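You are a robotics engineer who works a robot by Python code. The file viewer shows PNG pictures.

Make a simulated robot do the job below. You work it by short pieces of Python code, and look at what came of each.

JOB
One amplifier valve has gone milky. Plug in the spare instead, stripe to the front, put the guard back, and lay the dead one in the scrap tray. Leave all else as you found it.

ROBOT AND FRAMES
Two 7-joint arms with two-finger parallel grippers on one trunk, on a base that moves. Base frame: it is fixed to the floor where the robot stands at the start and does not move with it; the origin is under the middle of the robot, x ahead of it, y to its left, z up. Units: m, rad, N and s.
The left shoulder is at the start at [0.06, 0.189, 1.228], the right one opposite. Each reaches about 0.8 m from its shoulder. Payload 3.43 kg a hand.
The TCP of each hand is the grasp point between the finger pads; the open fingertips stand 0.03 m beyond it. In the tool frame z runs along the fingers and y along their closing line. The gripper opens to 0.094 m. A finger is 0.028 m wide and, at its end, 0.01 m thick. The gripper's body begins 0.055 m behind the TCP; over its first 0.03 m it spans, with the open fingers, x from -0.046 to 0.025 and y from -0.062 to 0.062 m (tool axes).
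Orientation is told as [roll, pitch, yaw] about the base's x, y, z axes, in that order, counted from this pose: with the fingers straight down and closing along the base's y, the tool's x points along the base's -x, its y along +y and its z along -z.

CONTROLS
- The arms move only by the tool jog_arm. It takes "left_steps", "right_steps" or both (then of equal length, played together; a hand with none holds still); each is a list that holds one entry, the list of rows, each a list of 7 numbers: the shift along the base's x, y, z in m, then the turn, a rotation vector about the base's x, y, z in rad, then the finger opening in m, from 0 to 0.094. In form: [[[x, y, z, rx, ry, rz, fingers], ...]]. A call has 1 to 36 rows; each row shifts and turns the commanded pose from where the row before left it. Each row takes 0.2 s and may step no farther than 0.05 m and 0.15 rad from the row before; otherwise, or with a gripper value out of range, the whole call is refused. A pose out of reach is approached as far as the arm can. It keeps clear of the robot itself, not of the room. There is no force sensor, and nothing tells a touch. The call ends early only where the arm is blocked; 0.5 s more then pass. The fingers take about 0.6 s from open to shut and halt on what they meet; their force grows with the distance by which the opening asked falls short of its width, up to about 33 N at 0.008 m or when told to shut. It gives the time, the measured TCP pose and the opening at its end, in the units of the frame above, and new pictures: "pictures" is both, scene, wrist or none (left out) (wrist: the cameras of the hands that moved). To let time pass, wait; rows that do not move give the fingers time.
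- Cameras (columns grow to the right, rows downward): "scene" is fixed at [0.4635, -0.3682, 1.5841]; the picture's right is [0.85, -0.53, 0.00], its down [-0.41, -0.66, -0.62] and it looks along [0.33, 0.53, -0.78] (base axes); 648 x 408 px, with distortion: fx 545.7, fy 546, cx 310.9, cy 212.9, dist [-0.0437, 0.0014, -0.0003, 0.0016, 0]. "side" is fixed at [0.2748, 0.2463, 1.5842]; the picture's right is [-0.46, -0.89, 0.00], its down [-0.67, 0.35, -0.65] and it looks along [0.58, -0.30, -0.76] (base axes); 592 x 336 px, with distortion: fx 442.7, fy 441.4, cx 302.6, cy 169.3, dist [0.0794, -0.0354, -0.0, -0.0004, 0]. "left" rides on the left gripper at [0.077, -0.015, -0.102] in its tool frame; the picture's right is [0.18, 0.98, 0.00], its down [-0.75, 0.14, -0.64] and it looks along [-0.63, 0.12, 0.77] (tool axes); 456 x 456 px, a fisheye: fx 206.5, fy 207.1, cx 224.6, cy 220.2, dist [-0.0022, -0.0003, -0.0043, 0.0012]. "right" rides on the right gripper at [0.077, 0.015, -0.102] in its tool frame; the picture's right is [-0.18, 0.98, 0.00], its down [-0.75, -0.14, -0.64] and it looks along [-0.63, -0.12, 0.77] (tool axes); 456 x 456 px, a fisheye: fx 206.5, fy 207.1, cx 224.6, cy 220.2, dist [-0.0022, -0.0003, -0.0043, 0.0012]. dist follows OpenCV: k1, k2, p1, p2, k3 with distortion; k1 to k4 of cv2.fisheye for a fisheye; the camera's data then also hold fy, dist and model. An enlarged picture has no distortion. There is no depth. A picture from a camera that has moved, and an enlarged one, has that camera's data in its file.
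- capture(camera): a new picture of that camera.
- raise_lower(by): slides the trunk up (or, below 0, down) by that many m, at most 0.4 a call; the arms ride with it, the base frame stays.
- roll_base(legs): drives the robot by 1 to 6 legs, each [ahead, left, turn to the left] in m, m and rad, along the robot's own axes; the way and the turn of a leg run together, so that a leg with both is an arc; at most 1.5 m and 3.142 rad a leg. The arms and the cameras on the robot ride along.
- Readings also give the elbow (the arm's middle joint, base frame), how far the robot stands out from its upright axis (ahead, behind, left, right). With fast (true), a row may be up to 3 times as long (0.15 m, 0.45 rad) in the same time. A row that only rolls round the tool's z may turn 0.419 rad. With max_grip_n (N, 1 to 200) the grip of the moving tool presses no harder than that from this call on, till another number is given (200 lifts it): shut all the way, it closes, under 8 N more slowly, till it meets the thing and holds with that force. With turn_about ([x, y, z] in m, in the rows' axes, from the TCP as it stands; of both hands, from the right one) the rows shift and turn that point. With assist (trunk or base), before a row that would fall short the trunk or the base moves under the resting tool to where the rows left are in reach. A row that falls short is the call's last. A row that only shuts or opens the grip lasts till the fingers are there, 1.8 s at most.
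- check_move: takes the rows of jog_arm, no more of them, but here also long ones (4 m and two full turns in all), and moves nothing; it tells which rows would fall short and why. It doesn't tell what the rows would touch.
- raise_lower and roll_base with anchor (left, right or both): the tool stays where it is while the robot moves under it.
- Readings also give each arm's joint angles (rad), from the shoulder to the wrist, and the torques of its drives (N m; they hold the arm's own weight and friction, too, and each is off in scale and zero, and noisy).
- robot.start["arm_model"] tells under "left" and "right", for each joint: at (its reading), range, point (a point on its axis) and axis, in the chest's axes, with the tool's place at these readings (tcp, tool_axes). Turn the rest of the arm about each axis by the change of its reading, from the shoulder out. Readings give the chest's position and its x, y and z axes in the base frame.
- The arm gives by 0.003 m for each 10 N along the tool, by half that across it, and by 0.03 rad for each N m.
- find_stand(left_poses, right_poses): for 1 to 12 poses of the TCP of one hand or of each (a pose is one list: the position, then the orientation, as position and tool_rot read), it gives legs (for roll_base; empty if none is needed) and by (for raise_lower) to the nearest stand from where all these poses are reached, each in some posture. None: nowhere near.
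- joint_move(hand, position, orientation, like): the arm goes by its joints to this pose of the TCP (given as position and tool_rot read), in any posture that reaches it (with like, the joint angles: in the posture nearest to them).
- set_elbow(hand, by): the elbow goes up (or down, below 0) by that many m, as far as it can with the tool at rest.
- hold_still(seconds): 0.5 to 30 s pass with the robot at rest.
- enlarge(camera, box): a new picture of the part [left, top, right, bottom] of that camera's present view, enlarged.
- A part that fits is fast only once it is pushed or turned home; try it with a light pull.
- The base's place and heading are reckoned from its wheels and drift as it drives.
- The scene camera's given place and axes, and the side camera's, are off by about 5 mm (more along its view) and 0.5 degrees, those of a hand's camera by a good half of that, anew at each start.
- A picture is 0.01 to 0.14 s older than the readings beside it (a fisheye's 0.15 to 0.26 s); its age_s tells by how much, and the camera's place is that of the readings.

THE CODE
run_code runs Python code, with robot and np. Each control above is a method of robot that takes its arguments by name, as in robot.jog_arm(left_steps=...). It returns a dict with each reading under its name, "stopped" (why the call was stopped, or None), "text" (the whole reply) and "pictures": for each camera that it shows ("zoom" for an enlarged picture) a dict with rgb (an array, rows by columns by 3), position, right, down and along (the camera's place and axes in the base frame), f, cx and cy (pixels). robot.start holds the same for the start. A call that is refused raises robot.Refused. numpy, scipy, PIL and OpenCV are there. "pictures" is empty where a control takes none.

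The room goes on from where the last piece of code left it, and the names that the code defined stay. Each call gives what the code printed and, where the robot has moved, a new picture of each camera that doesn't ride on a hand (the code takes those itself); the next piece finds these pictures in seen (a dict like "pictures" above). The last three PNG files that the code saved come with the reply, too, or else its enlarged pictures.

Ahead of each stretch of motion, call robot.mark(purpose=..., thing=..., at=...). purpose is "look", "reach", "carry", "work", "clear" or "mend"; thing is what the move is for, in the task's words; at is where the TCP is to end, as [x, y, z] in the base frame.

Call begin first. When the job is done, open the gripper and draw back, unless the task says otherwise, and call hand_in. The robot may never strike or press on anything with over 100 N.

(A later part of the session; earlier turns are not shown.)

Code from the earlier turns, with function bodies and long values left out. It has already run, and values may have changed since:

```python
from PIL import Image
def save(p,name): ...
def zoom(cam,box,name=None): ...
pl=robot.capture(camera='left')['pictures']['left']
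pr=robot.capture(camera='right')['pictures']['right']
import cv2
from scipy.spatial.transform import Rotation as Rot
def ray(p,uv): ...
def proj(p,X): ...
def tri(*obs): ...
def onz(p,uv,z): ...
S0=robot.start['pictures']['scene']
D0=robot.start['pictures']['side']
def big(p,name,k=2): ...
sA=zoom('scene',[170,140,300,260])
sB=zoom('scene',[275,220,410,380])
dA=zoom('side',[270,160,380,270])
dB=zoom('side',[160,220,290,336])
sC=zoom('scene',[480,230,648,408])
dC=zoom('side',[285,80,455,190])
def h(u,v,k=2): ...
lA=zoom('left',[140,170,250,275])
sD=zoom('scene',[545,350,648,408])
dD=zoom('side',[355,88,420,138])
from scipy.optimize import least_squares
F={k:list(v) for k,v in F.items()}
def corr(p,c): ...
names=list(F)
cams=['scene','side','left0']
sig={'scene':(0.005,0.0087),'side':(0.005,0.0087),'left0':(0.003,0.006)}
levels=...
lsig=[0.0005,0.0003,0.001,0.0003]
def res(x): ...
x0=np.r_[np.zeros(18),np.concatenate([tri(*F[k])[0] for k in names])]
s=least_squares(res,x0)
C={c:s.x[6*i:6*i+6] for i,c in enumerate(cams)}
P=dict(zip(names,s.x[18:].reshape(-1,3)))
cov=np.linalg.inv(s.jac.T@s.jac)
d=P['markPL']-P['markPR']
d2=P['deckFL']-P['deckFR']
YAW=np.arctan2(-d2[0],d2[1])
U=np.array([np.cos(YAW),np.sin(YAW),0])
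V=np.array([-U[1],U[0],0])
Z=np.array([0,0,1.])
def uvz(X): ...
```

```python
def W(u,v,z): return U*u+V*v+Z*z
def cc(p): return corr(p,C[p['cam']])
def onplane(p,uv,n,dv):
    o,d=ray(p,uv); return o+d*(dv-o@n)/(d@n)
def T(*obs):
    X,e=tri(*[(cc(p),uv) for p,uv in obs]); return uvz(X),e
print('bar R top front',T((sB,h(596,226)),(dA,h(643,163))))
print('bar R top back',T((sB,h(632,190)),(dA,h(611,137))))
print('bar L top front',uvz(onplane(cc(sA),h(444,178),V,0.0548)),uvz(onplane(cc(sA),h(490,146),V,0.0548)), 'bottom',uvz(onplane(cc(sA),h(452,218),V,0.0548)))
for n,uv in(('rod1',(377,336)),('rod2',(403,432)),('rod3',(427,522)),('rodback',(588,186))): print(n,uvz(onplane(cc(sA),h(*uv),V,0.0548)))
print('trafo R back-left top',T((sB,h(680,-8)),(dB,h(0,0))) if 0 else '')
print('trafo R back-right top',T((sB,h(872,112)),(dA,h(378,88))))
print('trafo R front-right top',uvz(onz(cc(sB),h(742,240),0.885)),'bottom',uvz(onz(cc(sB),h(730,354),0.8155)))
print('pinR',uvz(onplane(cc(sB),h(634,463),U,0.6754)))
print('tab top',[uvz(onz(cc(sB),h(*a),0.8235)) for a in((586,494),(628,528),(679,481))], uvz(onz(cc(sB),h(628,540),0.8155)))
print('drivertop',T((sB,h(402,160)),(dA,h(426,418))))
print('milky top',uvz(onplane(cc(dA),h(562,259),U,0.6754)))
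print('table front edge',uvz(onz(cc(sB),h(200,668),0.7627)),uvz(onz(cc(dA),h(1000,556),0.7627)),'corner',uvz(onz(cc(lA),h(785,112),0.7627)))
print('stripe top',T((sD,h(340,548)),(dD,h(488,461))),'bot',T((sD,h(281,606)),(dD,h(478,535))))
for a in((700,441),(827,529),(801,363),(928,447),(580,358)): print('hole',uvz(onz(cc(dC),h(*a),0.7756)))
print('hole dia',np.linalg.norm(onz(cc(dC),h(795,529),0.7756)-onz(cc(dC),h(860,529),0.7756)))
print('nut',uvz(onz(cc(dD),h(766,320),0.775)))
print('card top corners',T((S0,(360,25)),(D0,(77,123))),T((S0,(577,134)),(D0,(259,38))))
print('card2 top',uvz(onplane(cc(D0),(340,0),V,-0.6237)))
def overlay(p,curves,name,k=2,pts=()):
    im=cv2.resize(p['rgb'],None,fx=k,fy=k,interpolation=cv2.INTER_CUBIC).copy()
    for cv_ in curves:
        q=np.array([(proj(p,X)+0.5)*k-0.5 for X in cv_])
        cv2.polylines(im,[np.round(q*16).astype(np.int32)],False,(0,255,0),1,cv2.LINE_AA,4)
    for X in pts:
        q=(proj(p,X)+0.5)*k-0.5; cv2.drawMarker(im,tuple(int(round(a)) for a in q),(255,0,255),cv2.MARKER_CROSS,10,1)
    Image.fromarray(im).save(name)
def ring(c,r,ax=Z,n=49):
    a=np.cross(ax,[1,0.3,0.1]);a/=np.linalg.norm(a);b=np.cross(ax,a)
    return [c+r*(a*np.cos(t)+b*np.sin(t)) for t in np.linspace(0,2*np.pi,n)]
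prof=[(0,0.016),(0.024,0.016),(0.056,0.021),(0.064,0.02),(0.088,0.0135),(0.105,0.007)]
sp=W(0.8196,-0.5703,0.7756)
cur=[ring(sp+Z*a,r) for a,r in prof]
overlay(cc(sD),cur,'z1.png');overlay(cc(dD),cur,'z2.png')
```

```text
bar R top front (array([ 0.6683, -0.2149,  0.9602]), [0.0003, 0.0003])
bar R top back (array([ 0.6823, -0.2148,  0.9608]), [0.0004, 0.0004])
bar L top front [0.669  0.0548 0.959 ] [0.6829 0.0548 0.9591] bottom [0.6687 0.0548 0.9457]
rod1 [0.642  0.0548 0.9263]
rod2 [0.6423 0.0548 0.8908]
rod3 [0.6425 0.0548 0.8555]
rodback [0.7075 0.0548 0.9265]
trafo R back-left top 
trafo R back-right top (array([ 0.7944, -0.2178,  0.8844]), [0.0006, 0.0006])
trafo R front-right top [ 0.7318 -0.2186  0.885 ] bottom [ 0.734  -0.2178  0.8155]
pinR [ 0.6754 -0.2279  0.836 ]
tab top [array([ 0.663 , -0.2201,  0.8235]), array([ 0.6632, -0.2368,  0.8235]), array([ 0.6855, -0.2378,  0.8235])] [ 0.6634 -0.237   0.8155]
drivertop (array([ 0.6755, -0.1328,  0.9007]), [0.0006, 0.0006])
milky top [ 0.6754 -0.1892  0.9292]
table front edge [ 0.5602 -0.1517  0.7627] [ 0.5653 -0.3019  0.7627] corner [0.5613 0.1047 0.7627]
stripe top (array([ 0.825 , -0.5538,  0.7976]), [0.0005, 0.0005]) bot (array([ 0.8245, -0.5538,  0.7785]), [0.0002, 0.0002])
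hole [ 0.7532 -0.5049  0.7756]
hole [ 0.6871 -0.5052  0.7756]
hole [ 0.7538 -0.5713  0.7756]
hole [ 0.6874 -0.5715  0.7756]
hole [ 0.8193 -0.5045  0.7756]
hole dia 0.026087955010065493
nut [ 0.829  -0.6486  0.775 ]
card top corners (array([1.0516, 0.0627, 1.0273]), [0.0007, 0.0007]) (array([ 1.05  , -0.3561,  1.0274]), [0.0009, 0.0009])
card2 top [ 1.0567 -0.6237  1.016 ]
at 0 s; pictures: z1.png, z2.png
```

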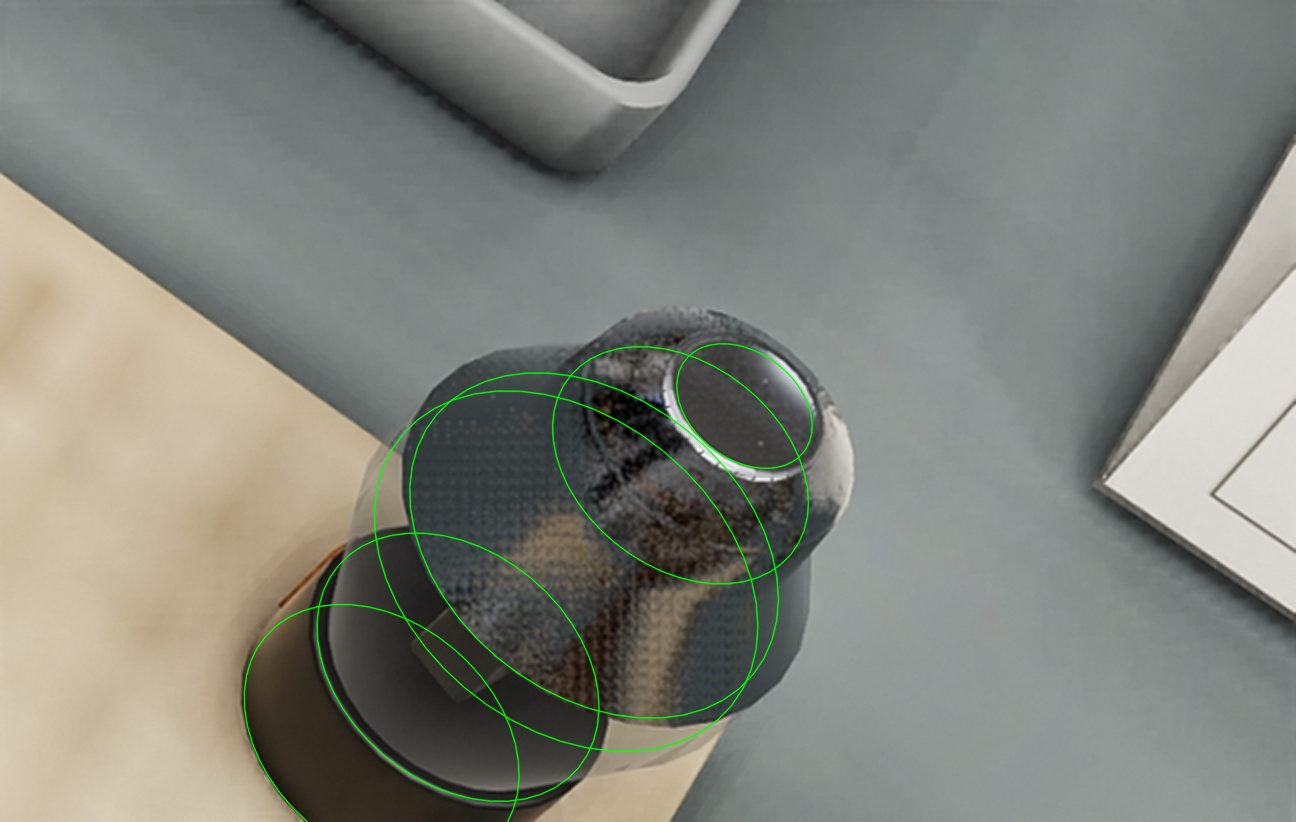

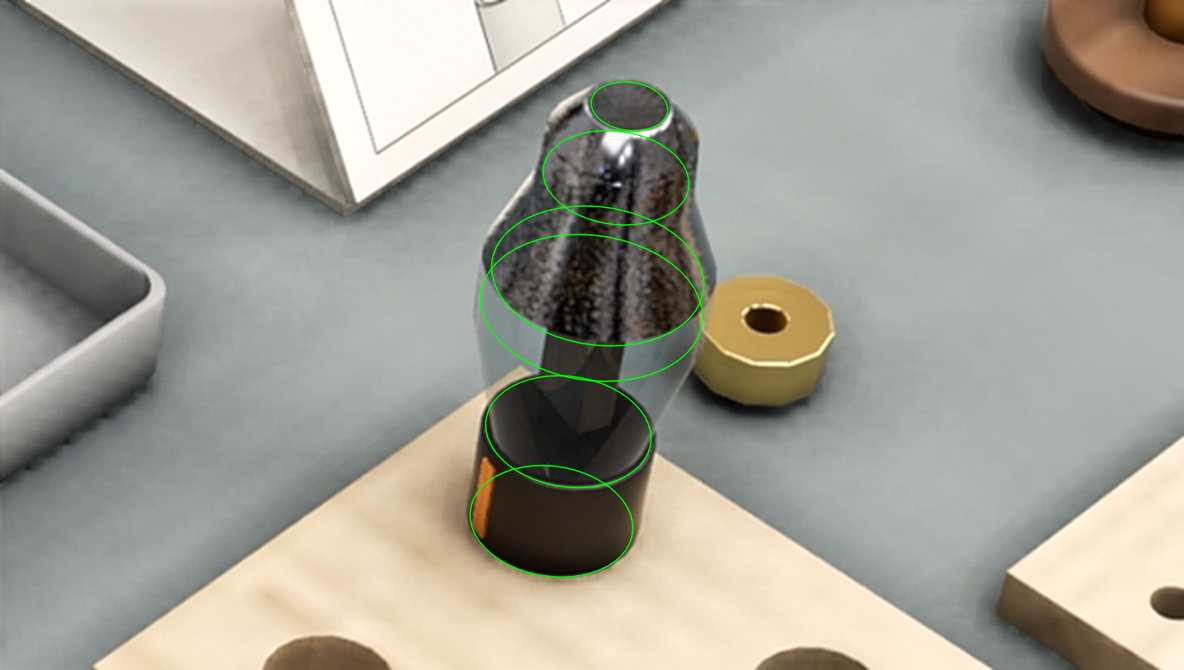

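```python
big(pl,'z1.png');big(pr,'z2.png')
print('base corner',tri((pl,(150,52)),(pr,(213,68))),tri((pl,(228,60)),(pr,(300,66))))
AM=robot.start['arm_model']; cp=np.array(robot.start['chest position']); ca=np.array(robot.start['chest axes']).T
MOD={}
for hd in('left','right'):
    m=AM[hd]
    MOD[hd]=dict(at=np.array(m['at']),rng=np.array(m['range']),pt=np.array(m['point'])@ca.T+cp,ax=np.array(m['axis'])@ca.T,tcp=ca@np.array(m['tcp'])+cp,R=ca@np.array(m['tool_axes']).T)
    print(MOD[hd]['pt'],MOD[hd]['ax'][0],MOD[hd]['tcp'])
def fk(hd,q):
    m=MOD[hd];R=np.eye(3);t=np.zeros(3);pts=[]
    for i in range(7):
        pts.append(R@m['pt'][i]+t)
        Ri=Rot.from_rotvec(m['ax'][i]/np.linalg.norm(m['ax'][i])*(q[i]-m['at'][i])).as_matrix()
        t=R@(m['pt'][i]-Ri@m['pt'][i])+t;R=R@Ri
    return R@m['tcp']+t,R@m['R'],np.array(pts)
def ik(hd,p,R,q0=None):
    m=MOD[hd];q0=m['at'] if q0 is None else q0
    def f(q):
        a,b,_=fk(hd,q);return np.r_[(a-p)*10,Rot.from_matrix(b@R.T).as_rotvec()*2,(q-q0)*0.003]
    s=least_squares(f,np.clip(q0,m['rng'][:,0]+0.03,m['rng'][:,1]-0.03),bounds=(m['rng'][:,0]+0.02,m['rng'][:,1]-0.02))
    return s.x,np.linalg.norm(s.fun[:6])/10
R0=np.diag([-1.,1,-1])
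def Rz(a): return Rot.from_rotvec([0,0,a]).as_matrix()
def Rt(yaw_deg,tilt_deg=0):  # table-frame tool orientation; tilt>0: fingers point toward the yaw direction
    return Rz(np.radians(yaw_deg))@Rot.from_rotvec([0,-np.radians(tilt_deg),0]).as_matrix()@R0
poses=[('left','guard',(0.6754,-0.081,0.965),Rt(-90)),('left','guard up',(0.6754,-0.081,1.11),Rt(-90)),('left','aside',(0.66,0.12,1.11),Rt(-90)),
('right','dead',(0.6754,-0.185,0.888),Rt(90)),('right','dead up',(0.6754,-0.185,1.0),Rt(90)),('right','park',(0.687,-0.505,0.84),Rt(45)),('right','spare',(0.82,-0.57,0.84),Rt(-17)),('right','spare up',(0.82,-0.57,0.95),Rt(-17)),
('right','regrip',(0.687,-0.505,0.84),Rt(60,58)),('right','tray',(0.965,-0.475,0.80),Rt(115,-26))]
for st in((0.30,-0.25,0,0),(0.32,-0.25,0,-0.08),(0.28,-0.22,-10,-0.1)):
    print(st)
    Rb=Rz(np.radians(st[2]))
    for hd,n,p,R in poses:
        q,e=ik(hd,Rb.T@(np.array(p)-[st[0],st[1],st[3]]),Rb.T@R)
        print('  ',n,np.round(q,2),round(e,4))
```

```text
base corner (array([ 0.2002, -0.1959,  0.1464]), [0.001, 0.001]) (array([0.1994, 0.1854, 0.1496]), [0.0066, 0.0066])
[[0.0603 0.1882 1.1276]
 [0.0603 0.1882 1.2276]
 [0.0822 0.1911 1.3848]
 [0.1841 0.2044 1.5107]
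 [0.2594 0.2143 1.4567]
 [0.3581 0.2271 1.302 ]
 [0.3587 0.2257 1.2321]] [-0.      0.      1.0001] [0.3598 0.2227 1.097 ]
[[ 0.0603 -0.1895  1.1275]
 [ 0.0603 -0.1895  1.2276]
 [ 0.1007 -0.179   1.3808]
 [ 0.23   -0.1457  1.4733]
 [ 0.2783 -0.1333  1.3946]
 [ 0.3106 -0.1249  1.2137]
 [ 0.3114 -0.1267  1.1437]] [ 0.     -0.     -1.0001] [ 0.313  -0.1301  1.0088]
(0.3, -0.25, 0, 0)
   guard [-0.06  0.48  0.51  1.94  0.    0.21 -1.51] 0.0
   guard up [-0.06  0.16  0.3   2.05  0.    0.64 -1.51] 0.0
   aside [ 0.55  0.26  0.27  1.92  0.    0.69 -2.12] 0.0
   dead [-0.68  0.92  0.35  1.56  0.    0.32 -0.89] 0.0
   dead up [-0.68  0.63  0.3   1.7   0.    0.52 -0.89] 0.0
   park [ 0.2   0.92  0.49  1.69 -0.    0.04 -0.98] 0.0
   spare [0.28 1.26 0.18 1.18 0.   0.52 0.02] 0.0
   spare up [0.28 0.96 0.19 1.36 0.   0.64 0.02] 0.0
   regrip [ 0.73  1.29  0.39  1.53 -1.74 -1.   -0.08] 0.0
   tray [-0.08  1.98 -0.22  0.34 -0.54  0.87 -1.62] 0.0185
(0.32, -0.25, 0, -0.08)
   guard [-0.06  0.23  0.42  2.1   0.    0.39 -1.51] 0.0
   guard up [-0.06 -0.    0.19  2.06  0.    0.9  -1.51] 0.0
   aside [ 0.58  0.11  0.17  1.93  0.    0.93 -2.15] 0.0
   dead [-0.71  0.67  0.34  1.73  0.    0.41 -0.86] 0.0
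   dead up [-0.71  0.43  0.24  1.79  0.    0.68 -0.86] 0.0
   park [ 0.21  0.63  0.51  1.9  -0.    0.1  -1.  ] 0.0
   spare [0.29 0.97 0.23 1.4  0.   0.53 0.01] 0.0
   spare up [0.29 0.73 0.19 1.5  0.   0.73 0.01] 0.0
   regrip [ 0.78  0.99  0.44  1.78 -1.77 -0.99 -0.09] 0.0
   tray [-0.08  1.54 -0.05  0.79 -0.61  0.8  -1.51] 0.0
(0.28, -0.22, -10, -0.1)
   guard [ 0.06  0.22  0.38  2.08  0.    0.47 -1.45] 0.0
   guard up [ 0.06  0.2  -0.22  2.21  0.    0.94 -1.45] 0.0025
   aside [ 0.7   0.26 -0.22  2.13  0.    0.94 -2.09] 0.0058
   dead [-0.74  0.74  0.25  1.57  0.    0.57 -1.01] 0.0
   dead up [-0.74  0.54  0.17  1.6   0.    0.83 -1.01] 0.0
   park [ 0.05  0.74  0.36  1.69  0.    0.36 -1.01] 0.0
   spare [0.11 1.21 0.05 1.03 0.   0.85 0.01] 0.0
   spare up [ 0.11  1.08 -0.21  1.3   0.    0.94  0.01] 0.0068
   regrip [ 0.51  1.04  0.31  1.62 -1.83 -1.05  0.19] 0.0
   tray [-0.21  1.8  -0.22  0.37 -0.49  0.94 -1.76] 0.0319
at 0 s; pictures: z1.png, z2.png
```

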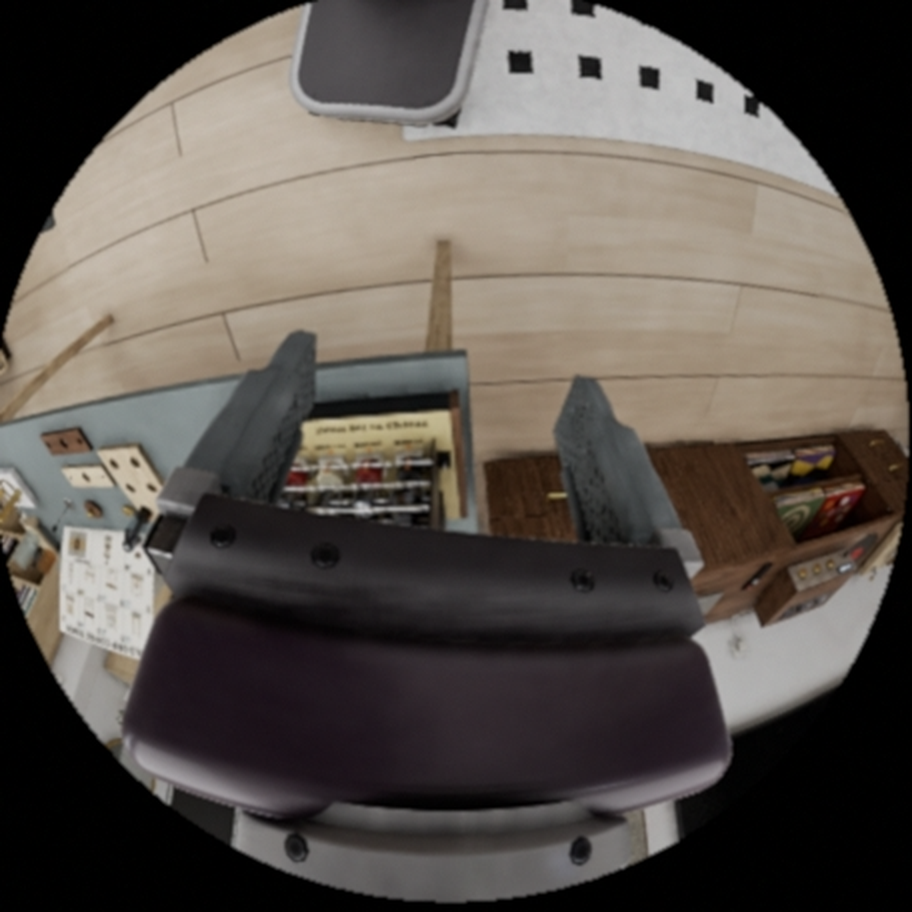

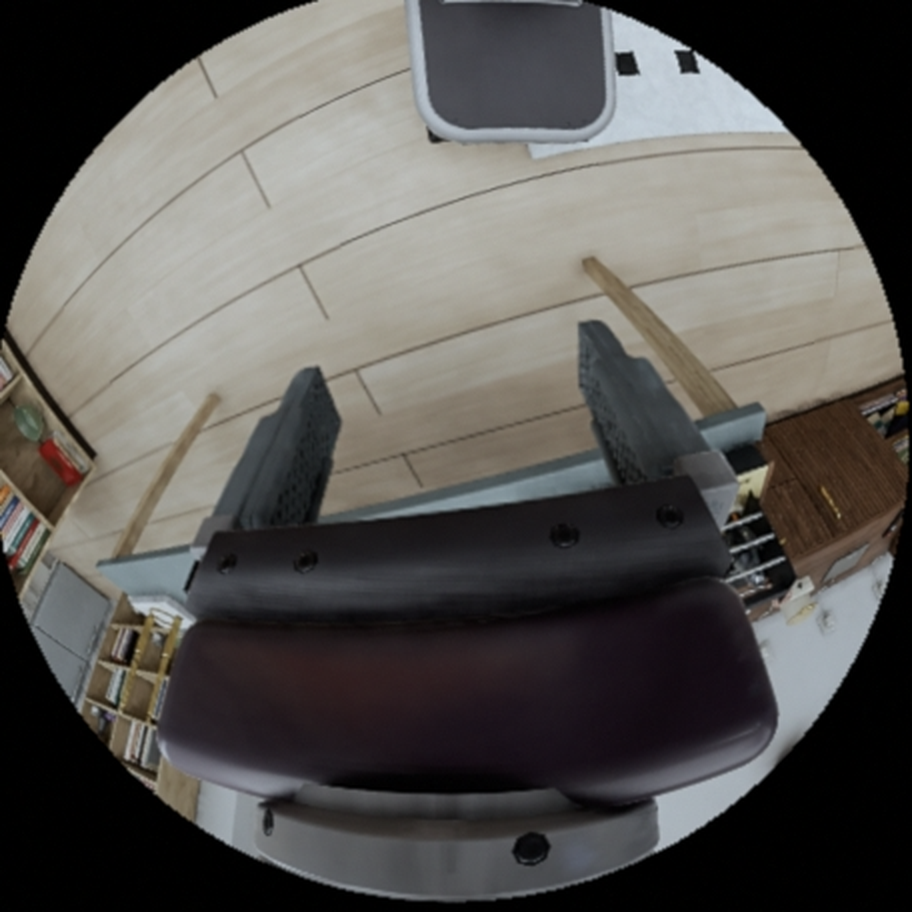

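```python
print('rug corner',onz(pr,h(531,157),0.005),onz(pl,h(405,139),0.005),'edge',onz(pr,h(529,146),0.005),onz(pr,h(780,133),0.005))
print('legs',uvz(onz(pr,h(588,260),0)),uvz(onz(pr,h(214,397),0)))
st=W(0.32,-0.265,0);print(st)
for a in((-0.18,0.18),(-0.23,0.23)): print(st+U*a[0]+V*a[1])
th=YAW-0.004
d=Rz(-0.004)@(st-np.array([0.0029,0.0015,0]))
Vm=np.array([[np.sin(th)/th,-(1-np.cos(th))/th],[(1-np.cos(th))/th,np.sin(th)/th]])
leg=np.linalg.solve(Vm,d[:2]);print(leg,th)
```

```text
rug corner [0.2638 0.0521 0.005 ] [0.2715 0.0602 0.005 ] edge [0.2341 0.0481 0.005 ] [0.0634 0.8439 0.005 ]
legs [0.5873 0.0604 0.    ] [ 0.594  -1.2574  0.    ]
[ 0.378  -0.1725  0.    ]
[ 0.1573 -0.0456  0.    ]
[ 0.096  -0.0103  0.    ]
[ 0.3495 -0.2231] 0.2595976238435443
at 0 s; pictures: none, as the robot has not moved
```

```python
robot.mark(purpose='reach',thing='guard',at=[float(a) for a in W(0.68,-0.045,1.105)])
r=robot.roll_base(legs=[[0.3495,-0.2231,0.2596]])
print(r['text'])
for hd in('left','right'): print(uvz(np.array(r[hd+'_position'])))
x,y,a=r['robot x, y, heading'];print(uvz(np.array([x,y,0])),np.degrees(a-YAW))
pl1=robot.capture(camera='left')['pictures']['left']; big(pl1,'l.png')
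pr1=robot.capture(camera='right')['pictures']['right']; big(pr1,'r.png')
```

```text
time: 2.9
left_position: [0.6774, 0.1106, 1.1032]
left_tool_rot: [0.001, -0.008, 0.258]
left_width: 0.0938
left_joint angles: [0.028, 0.119, 0.319, 2.112, -0.003, 0.583, -0.023]
left_joint torques: [0.35, -9.04, -7.04, -3.08, -0.13, -0.05, 0.05]
left_elbow: [0.5009, 0.059, 1.5132]
right_position: [0.7201, -0.2429, 1.0075]
right_tool_rot: [-0.015, -0.012, 0.36]
right_width: 0.094
right_joint angles: [-0.15, 0.272, 0.469, 2.243, -0.119, 0.145, 0.162]
right_joint torques: [0.28, -8.74, -6.43, -0.7, 0.02, 0.0, -0.04]
right_elbow: [0.6463, -0.2734, 1.4758]
trunk travel left (down, up): [-0.8, 0.19]
robot x, y, heading: [0.377, -0.1756, 0.255]
stands out: [0.407, 0.259, 0.259, 0.264]
chest position: [0.3792, -0.1722, 1.2277]
chest axes: [[0.9676, 0.2526, -0.0019], [-0.2526, 0.9676, 0.0004], [0.0019, 0.0, 1.0]]
[ 0.6828 -0.0697  1.1032]
[ 0.6319 -0.4221  1.0075]
[ 0.3182 -0.2678  0.    ] -0.49260756007613293
at 3 s; pictures: scene, side, l.png, r.png
```

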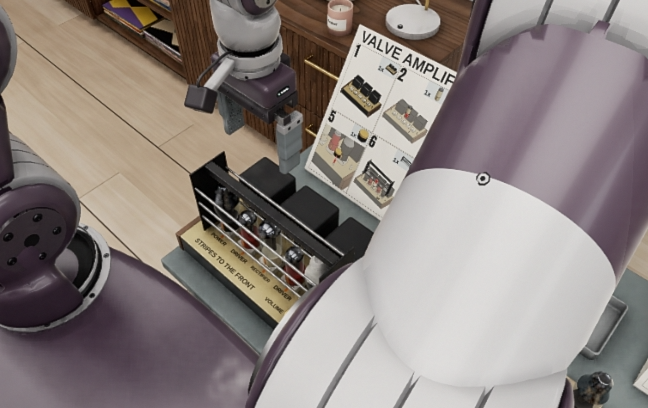

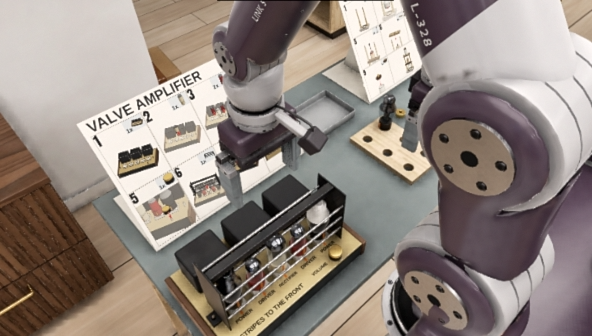

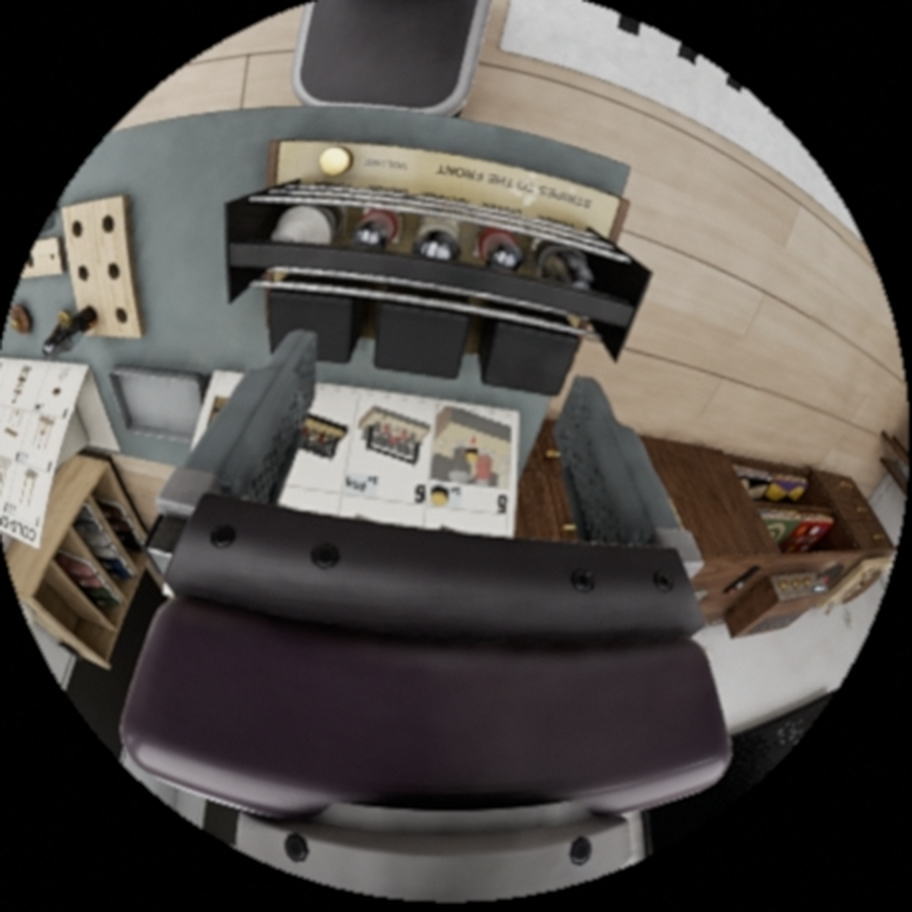

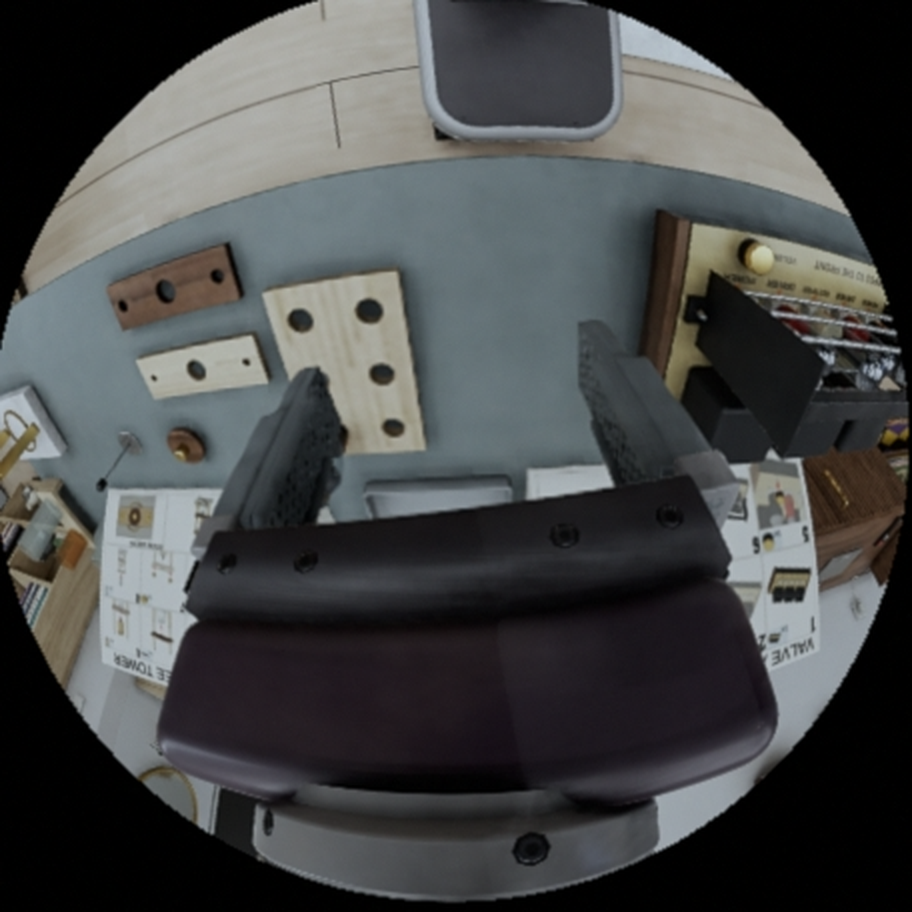

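```python
def pose(r,hd):
    p=np.array(r[hd+'_position']); a=r[hd+'_tool_rot']
    return p,Rot.from_euler('xyz',a).as_matrix()@R0
def hz(hd,box,name=None,k=2):
    rr=robot.enlarge(camera=hd,box=box); p=rr['pictures']['zoom']; p['cam']=hd; p['tool']=pose(last,hd)
    if name: big(p,name,k)
    return p
last=r
lB=hz('left',[105,50,235,180],'z1.png')
lC=hz('left',[215,65,335,185],'z2.png')
rA=hz('right',[315,95,445,235],'z3.png')
for p in(lB,rA):
    t,R=p['tool'];print(R.T@(p['position']-t),R.T@p['right'],R.T@p['along'],p['f'],p['cx'],p['cy'])
```

```text
[ 0.0794 -0.0147 -0.1024] [ 0.184  0.983 -0.002] [-0.6322  0.1198  0.7655] 411.4 403.5 536.7
[ 0.0779  0.0152 -0.0991] [-0.1852  0.9827 -0.0008] [-0.6326 -0.1186  0.7653] 201.0 24.9 430.8
at 3 s; pictures: z1.png, z2.png, z3.png
```

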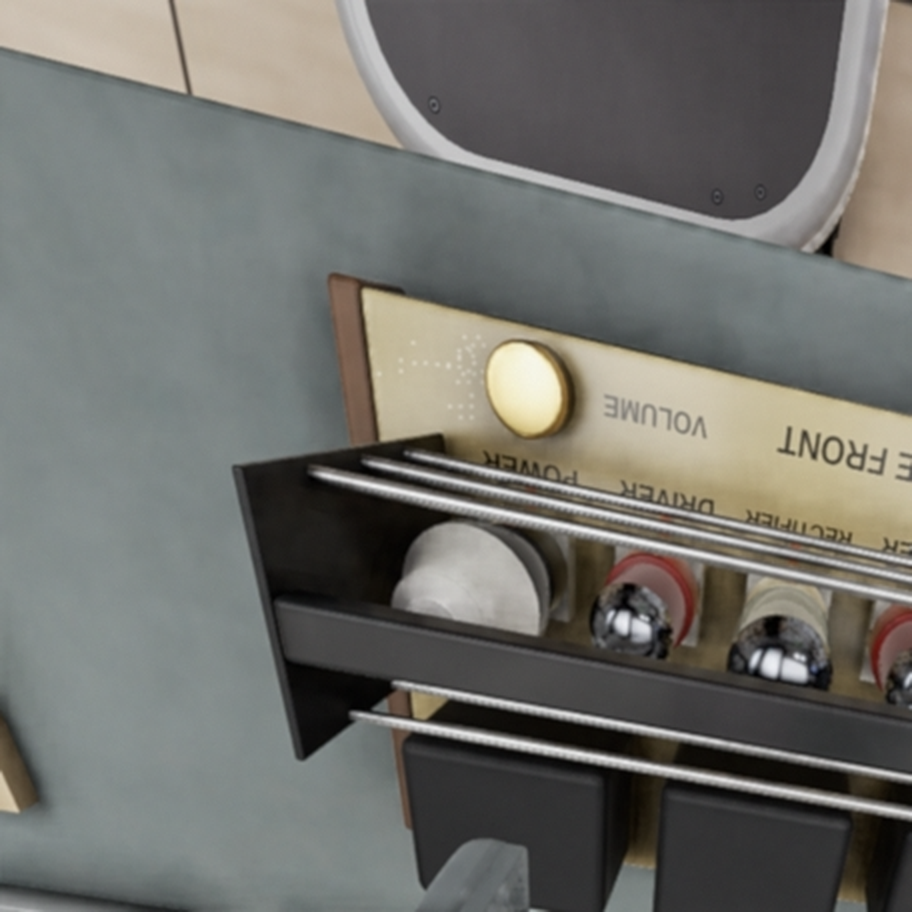

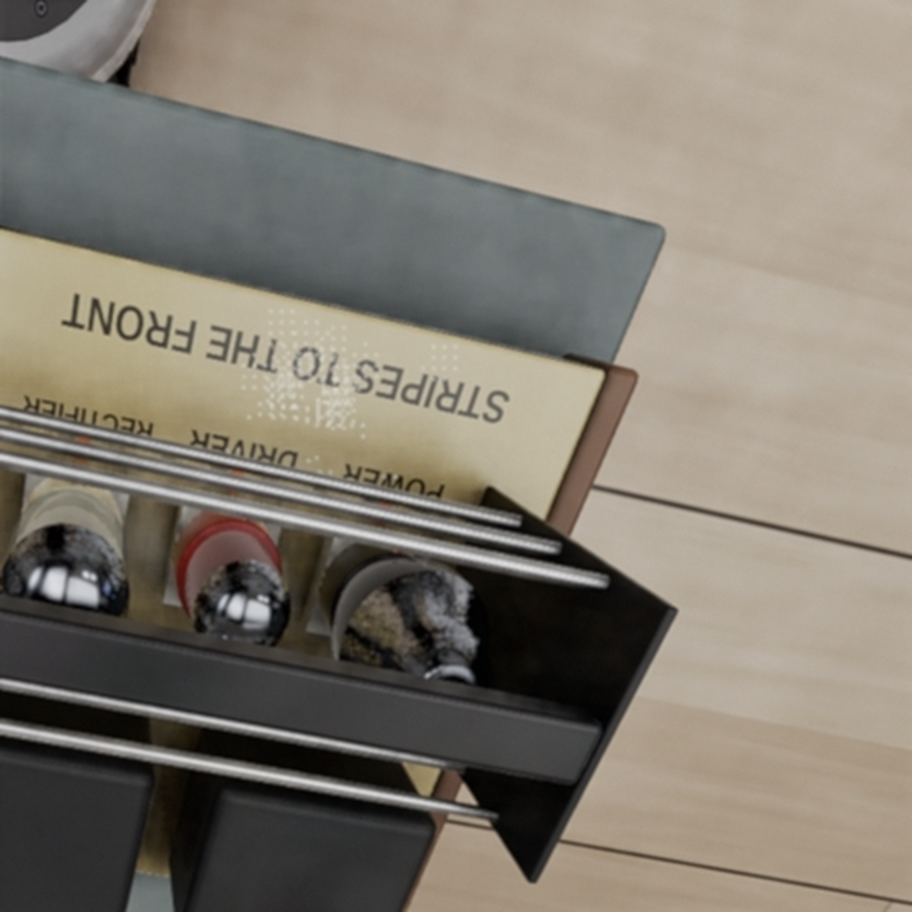

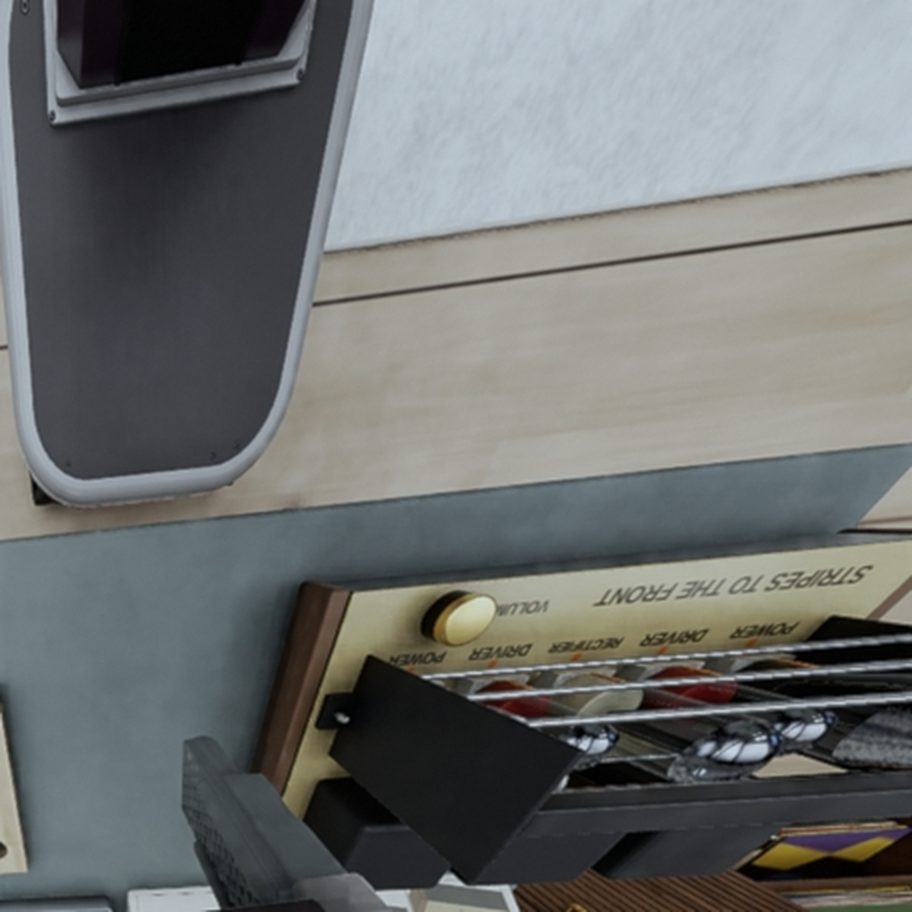

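```python
for i in range(2):
    rr=robot.capture(camera='right'); print(rr['text'][:900]); print(rr['pictures']['right']['position'],rr['pictures']['right']['along'])
print(pr1['position'],rA['position'],pl1['position'],lB['position'])
for hd,p in(('left',pl),('right',pr)):
    t,R=pose(robot.start,hd);print(R.T@(p['position']-t),R.T@p['right'],R.T@p['along'])
rB=hz('right',[120,120,230,240],'z1.png')
rC=hz('right',[320,110,400,200],'z2.png')
lD=hz('left',[15,90,85,185],'z3.png')
```

```text
taken
[ 0.6402 -0.2551  1.1054] [ 0.6464  0.1043 -0.7558]
taken
[ 0.6402 -0.2551  1.1054] [ 0.6464  0.1043 -0.7558]
[ 0.6402 -0.2551  1.1054] [ 0.6402 -0.2551  1.1054] [0.6036 0.0758 1.2049] [0.6036 0.0758 1.2049]
[ 0.0783 -0.0153 -0.1022] [ 0.1846  0.9829 -0.0022] [-0.6305  0.1202  0.7667]
[ 0.0782  0.0144 -0.0992] [-0.1876  0.9823  0.0006] [-0.63   -0.1208  0.7672]
at 3 s; pictures: z1.png, z2.png, z3.png
```

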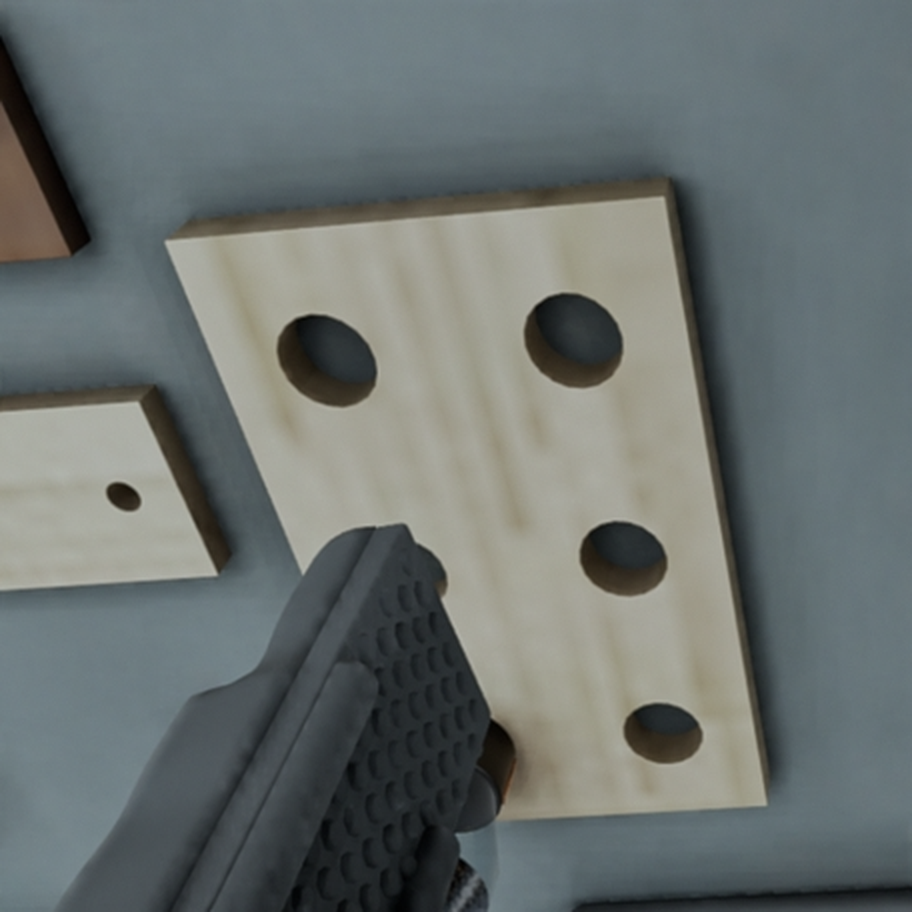

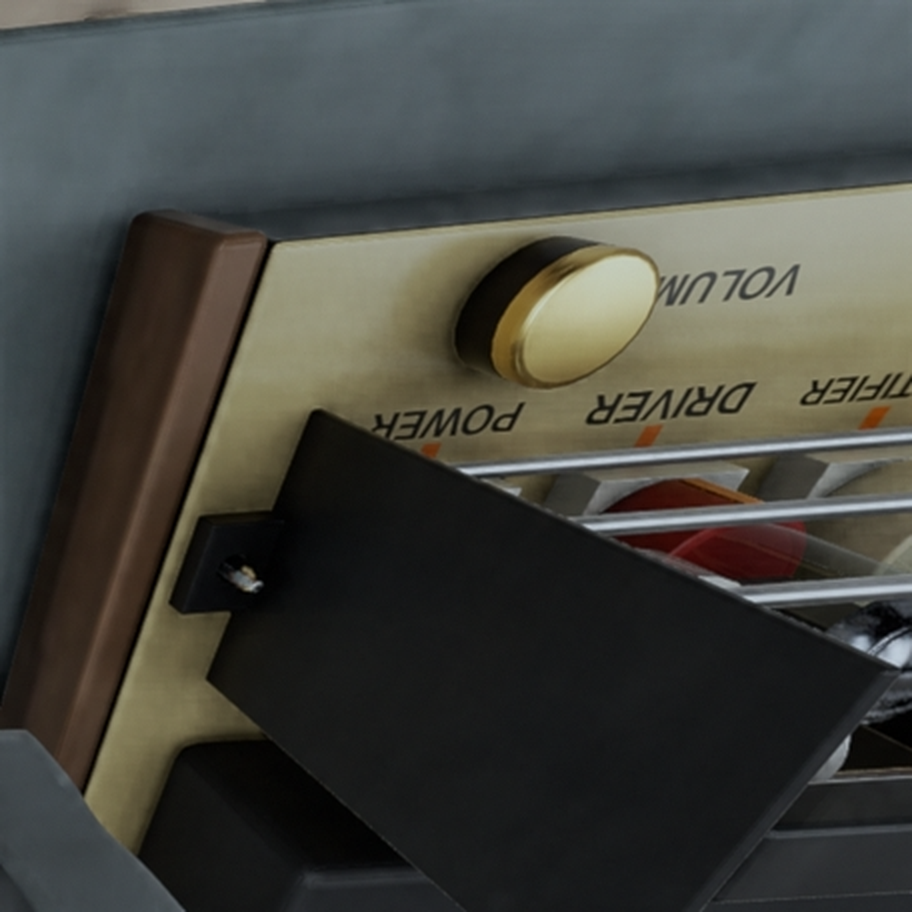

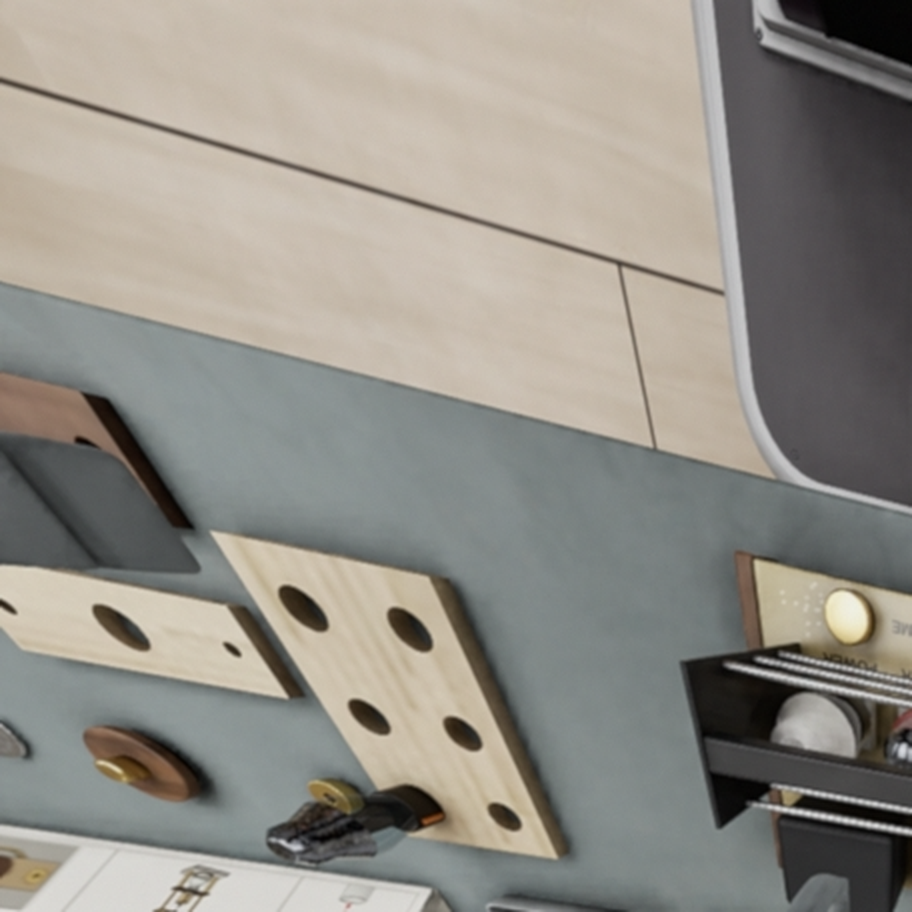

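```python
for p in(lA,pl): p['cam']='left';p['view']='L0';p['old']=True
for p in(sA,sB,sC,sD,S0,dA,dB,dC,dD,D0): p['old']=True
for p in(lB,lC,lD): p['view']='L1'
for p in(rA,rB,rC): p['view']='R1'
def add(k,p,u,v,kk=2): F.setdefault(k,[]).append((p,h(u,v,kk)))
add('deckFR',lB,362,287);add('gR_front_top',lB,234,466);add('gR_back_top',lB,299,759)
add('deckFL',lC,603,368);add('gL_front_top',lC,677,609);add('gL_back_top',lC,535,883)
add('deckFR',rC,274,242);add('gR_front_bot',rC,316,409);add('markDR',rC,649,436);add('markRect',rC,876,418);add('gR_front_top',rC,897,671)
add('gR_back_top',rA,466,884)
add('rack_corner',rB,766,805);add('rack_h1',rB,663,732);add('rack_corner',lD,557,857);add('rack_h1',lD,504,817)
add('rack_h2',rB,623,558);add('rack_h2',dC,700,441);add('rack_h2',lD,462,733)
add('rack_h3',rB,573,340);add('rack_h3',dC,827,529);add('rack_h3',lD,409,629)
add('rack_h6',rB,327,360);add('rack_h6',dC,928,447);add('rack_h6',lD,303,608)
add('rack_c2',rB,664,196);add('rack_c2',dC,847,619);add('rack_c2',lD,432,577)
add('rack_c3',rB,165,241);add('rack_c3',dC,1040,457);add('rack_c3',lD,211,531)
add('pinR',rC,259,586);add('pinR',sB,634,463)
levels[3]+=['rack_h2','rack_h3','rack_h6','rack_c2','rack_c3']
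def camcorr(p,B):
    q=dict(p);Rc=np.c_[p['right'],p['down'],p['along']];t=np.array(p['position'],float)
    if p['cam'] in('left','right'):
        c=B[p['cam']]; t=t+Rc@c[:3]; Rc=Rc@Rot.from_rotvec(c[3:]).as_matrix()
        c=B.get(p.get('view'),np.zeros(6)); t=t+c[:3]; Rc=Rot.from_rotvec(c[3:]).as_matrix()@Rc
    else:
        c=B[p['cam']]; t=t+c[:3]; Rc=Rot.from_rotvec(c[3:]).as_matrix()@Rc
    if p.get('old') or p['cam'] in('scene','side'):
        c=B['drift'];o=np.array([0.377,-0.1756,0]);Rd=Rz(c[5]); t=Rd@(t-o)+o+np.array([c[0],c[1],0]);Rc=Rd@Rc
    q['position']=t;q['right'],q['down'],q['along']=Rc.T
    return q
verts=[('gL_front_top','gL_front_bot'),('gR_front_top','gR_front_bot')]
def BA(verbose=True,extra=None):
    global B,P
    names=[k for k in F if len(F[k])>=2]
    views=sorted({p['view'] for k in names for p,_ in F[k] if 'view' in p})
    blocks={'scene':(0.005,0.0087),'side':(0.005,0.0087),'left':(0.002,0.005),'right':(0.002,0.005),'drift':(0.005,0.008)}
    for v in views: blocks[v]=(0.0005,0.0015)
    bn=list(blocks);nb=6*len(bn)
    def res(x,det=False):
        Bx={b:x[6*i:6*i+6] for i,b in enumerate(bn)};X=dict(zip(names,x[nb:].reshape(-1,3)));r=[];cache={}
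        for k in names:
            for p,uv in F[k]:
                if id(p) not in cache: cache[id(p)]=camcorr(p,Bx)
                e=(proj(cache[id(p)],X[k])-uv)/0.9; r+=list(e)
                if det and np.abs(e).max()>2: print('  resid',k,p['cam'],p.get('view'),e)
        for b in bn: r+=list(Bx[b][:3]/blocks[b][0])+list(Bx[b][3:]/blocks[b][1])
        for L,s in zip(levels,lsig):
            z=np.array([X[k][2] for k in L if k in X]); r+=list((z-z.mean())/s)
        for a,b in verts: r+=list((X[a]-X[b])[:2]/0.0007)
        if extra: r+=list(extra(Bx,X))
        return np.array(r)
    x0=np.r_[np.concatenate([B.get(b,np.zeros(6)) for b in bn]),np.concatenate([P[k] if k in P else tri(*F[k])[0] for k in names])]
    s=least_squares(res,x0,x_scale=0.003,method='lm');res(s.x,True)
    B={b:s.x[6*i:6*i+6] for i,b in enumerate(bn)};P=dict(zip(names,s.x[nb:].reshape(-1,3)))
    sd=np.sqrt(np.diag(np.linalg.inv(s.jac.T@s.jac)))
    print('cost',s.cost,'sd',sd[nb:nb+3]); 
    if verbose:
        for b in bn: print(b,B[b])
    d2=P['deckFL']-P['deckFR'];d=P['gL_front_top']+P['gL_back_top']-P['gR_front_top']-P['gR_back_top']
    print('yaw deck',np.degrees(np.arctan2(-d2[0],d2[1])),'guard',np.degrees(np.arctan2(-d[0],d[1])))
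B={}
BA()
def cc(p): return camcorr(p,B)
for k in P: print(k,uvz(P[k]))
```

```text
resid gR_back_top right R1 [ 2.4755 -0.6111]
cost 24.961341545208846 sd [0.0017 0.0022 0.002 ]
scene [ 0.0027  0.0017 -0.0046  0.0033  0.0064  0.004 ]
side [ 0.0056  0.0011  0.0021  0.0015 -0.0021 -0.0028]
left [ 0.0011 -0.0025 -0.0001  0.0042 -0.004   0.0001]
right [-0.0011  0.0019 -0.0009 -0.0004 -0.0038 -0.0026]
drift [ 0.0001  0.0016  0.      0.      0.     -0.002 ]
L0 [-0.0001 -0.     -0.0001  0.0003  0.0007 -0.0002]
L1 [-0.0001  0.      0.     -0.0005 -0.0005 -0.    ]
R1 [ 0.0001 -0.0001  0.0001 -0.0004 -0.0001 -0.    ]
yaw deck 15.013519004428513 guard 14.966553078266648
gL_front_top [0.6416 0.0577 0.9576]
gL_back_top [0.7127 0.0573 0.9578]
gL_front_bot [0.6416 0.0576 0.813 ]
gR_front_top [ 0.6406 -0.2164  0.958 ]
gR_back_top [ 0.7124 -0.2175  0.9568]
gR_front_bot [ 0.6408 -0.2163  0.8131]
markPL [0.6551 0.025  0.8131]
markDL [ 0.655  -0.0273  0.8131]
markRect [ 0.6548 -0.0796  0.8131]
markDR [ 0.6545 -0.1317  0.813 ]
markPR [ 0.6545 -0.1837  0.813 ]
knob [ 0.621  -0.1799  0.8341]
deckFR [ 0.6043 -0.2392  0.8128]
cheek_bot [ 0.6044 -0.2469  0.7599]
rack_corner [ 0.8529 -0.4732  0.7731]
rack_h1 [ 0.8188 -0.503   0.7731]
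spare_top [ 0.8194 -0.5694  0.8776]
tray_c1 [ 0.9154 -0.3813  0.7795]
tray_c2 [ 0.9134 -0.5558  0.7806]
tray_c3 [ 1.0283 -0.5568  0.7789]
card_c [ 0.9034 -0.3569  0.7603]
card2_c [ 0.9175 -0.6228  0.7597]
deckFL [0.6048 0.0799 0.8129]
pinL [0.6778 0.0678 0.8317]
deckBL [0.8033 0.0807 0.813 ]
rack_h2 [ 0.7525 -0.5029  0.7731]
rack_h3 [ 0.6862 -0.5029  0.7732]
rack_h6 [ 0.6862 -0.5693  0.7731]
rack_c2 [ 0.6524 -0.4723  0.773 ]
rack_c3 [ 0.6525 -0.599   0.773 ]
pinR [ 0.6758 -0.2271  0.8345]
at 3 s; pictures: none, as the robot has not moved
```

```python
from scipy.spatial.transform import Slerp
from scipy.interpolate import PchipInterpolator
def RW(yaw,tilt=0): return Rz(YAW)@Rt(yaw,tilt)
CMD={hd:list(pose(last,hd))+[0.094] for hd in('left','right')}
def plan(hd,wps,n=None,vmax=0.04,wmax=0.14,ease=True):
    # wps: list of (pos,R,grip); smooth path through them from the commanded pose
    p0,Rr,g0=CMD[hd];ps=[p0]+[np.array(w[0]) for w in wps];Rs=[Rr];gs=[g0]
    for w in wps:
        Rs.append(Rs[-1] if w[1] is None else w[1]);gs.append(gs[-1] if w[2] is None else w[2])
    seg=[max(np.linalg.norm(ps[i+1]-ps[i])/vmax,Rot.from_matrix(Rs[i+1]@Rs[i].T).magnitude()/wmax,1e-3) for i in range(len(wps))]
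    s=np.r_[0,np.cumsum(seg)];fp=PchipInterpolator(s,np.array(ps));sl=Slerp(s,Rot.from_matrix(Rs))
    N=n or max(1,int(np.ceil(s[-1]+(1 if ease else 0)-1e-6)))
    while True:
        w=np.ones(N)
        if ease and N>=3: w[0]=0.55;w[-1]=0.45
        if ease and N>=8: w[-2]=0.8;w[-1]=0.35
        t=np.clip(np.r_[0,np.cumsum(w)]/w.sum()*s[-1],0,s[-1]);pp=fp(t);RR=sl(t);gg=np.interp(t,s,gs)
        rows=[list(pp[i+1]-pp[i])+list((RR[i+1]*RR[i].inv()).as_rotvec())+[float(np.clip(gg[i+1],0,0.094))] for i in range(N)]
        a=np.array(rows)
        if np.linalg.norm(a[:,:3],axis=1).max()<0.0495 and np.linalg.norm(a[:,3:6],axis=1).max()<0.149: break
        N+=1
    return [[float(x) for x in r_] for r_ in rows]
def show(hd):
    p,R=pose(last,hd);Rl=Rz(-YAW)@R
    print(hd,'uvz',uvz(p),'rpy',np.round(Rot.from_matrix(Rl@R0.T).as_euler('xyz',degrees=True),2),'w',last[hd+'_width'],'err',uvz(p-CMD[hd][0]),np.round(uvz(Rot.from_matrix(R@CMD[hd][1].T).as_rotvec()),4))
    print('   q',last[hd+'_joint angles'],'tq',last[hd+'_joint torques'])
def run(left=None,right=None,**kw):
    global last
    if left and right:
        n=max(len(left),len(right))
        left=left+[[0,0,0,0,0,0,left[-1][6]]]*(n-len(left));right=right+[[0,0,0,0,0,0,right[-1][6]]]*(n-len(right))
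    a={}
    if left:a['left_steps']=[left]
    if right:a['right_steps']=[right]
    last=robot.jog_arm(**a,**kw)
    for hd,rows in(('left',left),('right',right)):
        if rows:
            for r_ in rows:
                CMD[hd]=[CMD[hd][0]+np.array(r_[:3]),Rot.from_rotvec(r_[3:6]).as_matrix()@CMD[hd][1],r_[6]]
            show(hd)
    print('t',last['time'],'stopped',last['stopped'],'chest',last['chest position'])
    if last['stopped']: print(last['text'])
    return last
def mark(purpose,thing,at): robot.mark(purpose=purpose,thing=thing,at=[round(float(a),4) for a in at])
GY=-90.12
mark('reach','guard',W(0.6768,-0.0797,0.960))
rows=plan('left',[(W(0.6768,-0.0797,1.005),RW(GY),0.042)])
print(len(rows),robot.check_move(left_steps=[rows])['text'])
run(left=rows)
pl2=robot.capture(camera='left')['pictures']['left']; big(pl2,'l.png')
```

```text
13 every row is in reach
left uvz [ 0.673  -0.0803  1.0062] rpy [  0.06  -0.23 -90.28] w 0.0424 err [-0.0038 -0.0006  0.0012] [-0.004  -0.001  -0.0027]
   q [-0.003, 0.309, 0.496, 2.068, 0.014, 0.267, -1.578] tq [-0.16, -10.01, -7.07, -1.63, -0.09, -0.03, 0.04]
t 6.9 stopped None chest [0.3795, -0.1723, 1.2291]
at 7 s; pictures: scene, side, l.png
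```

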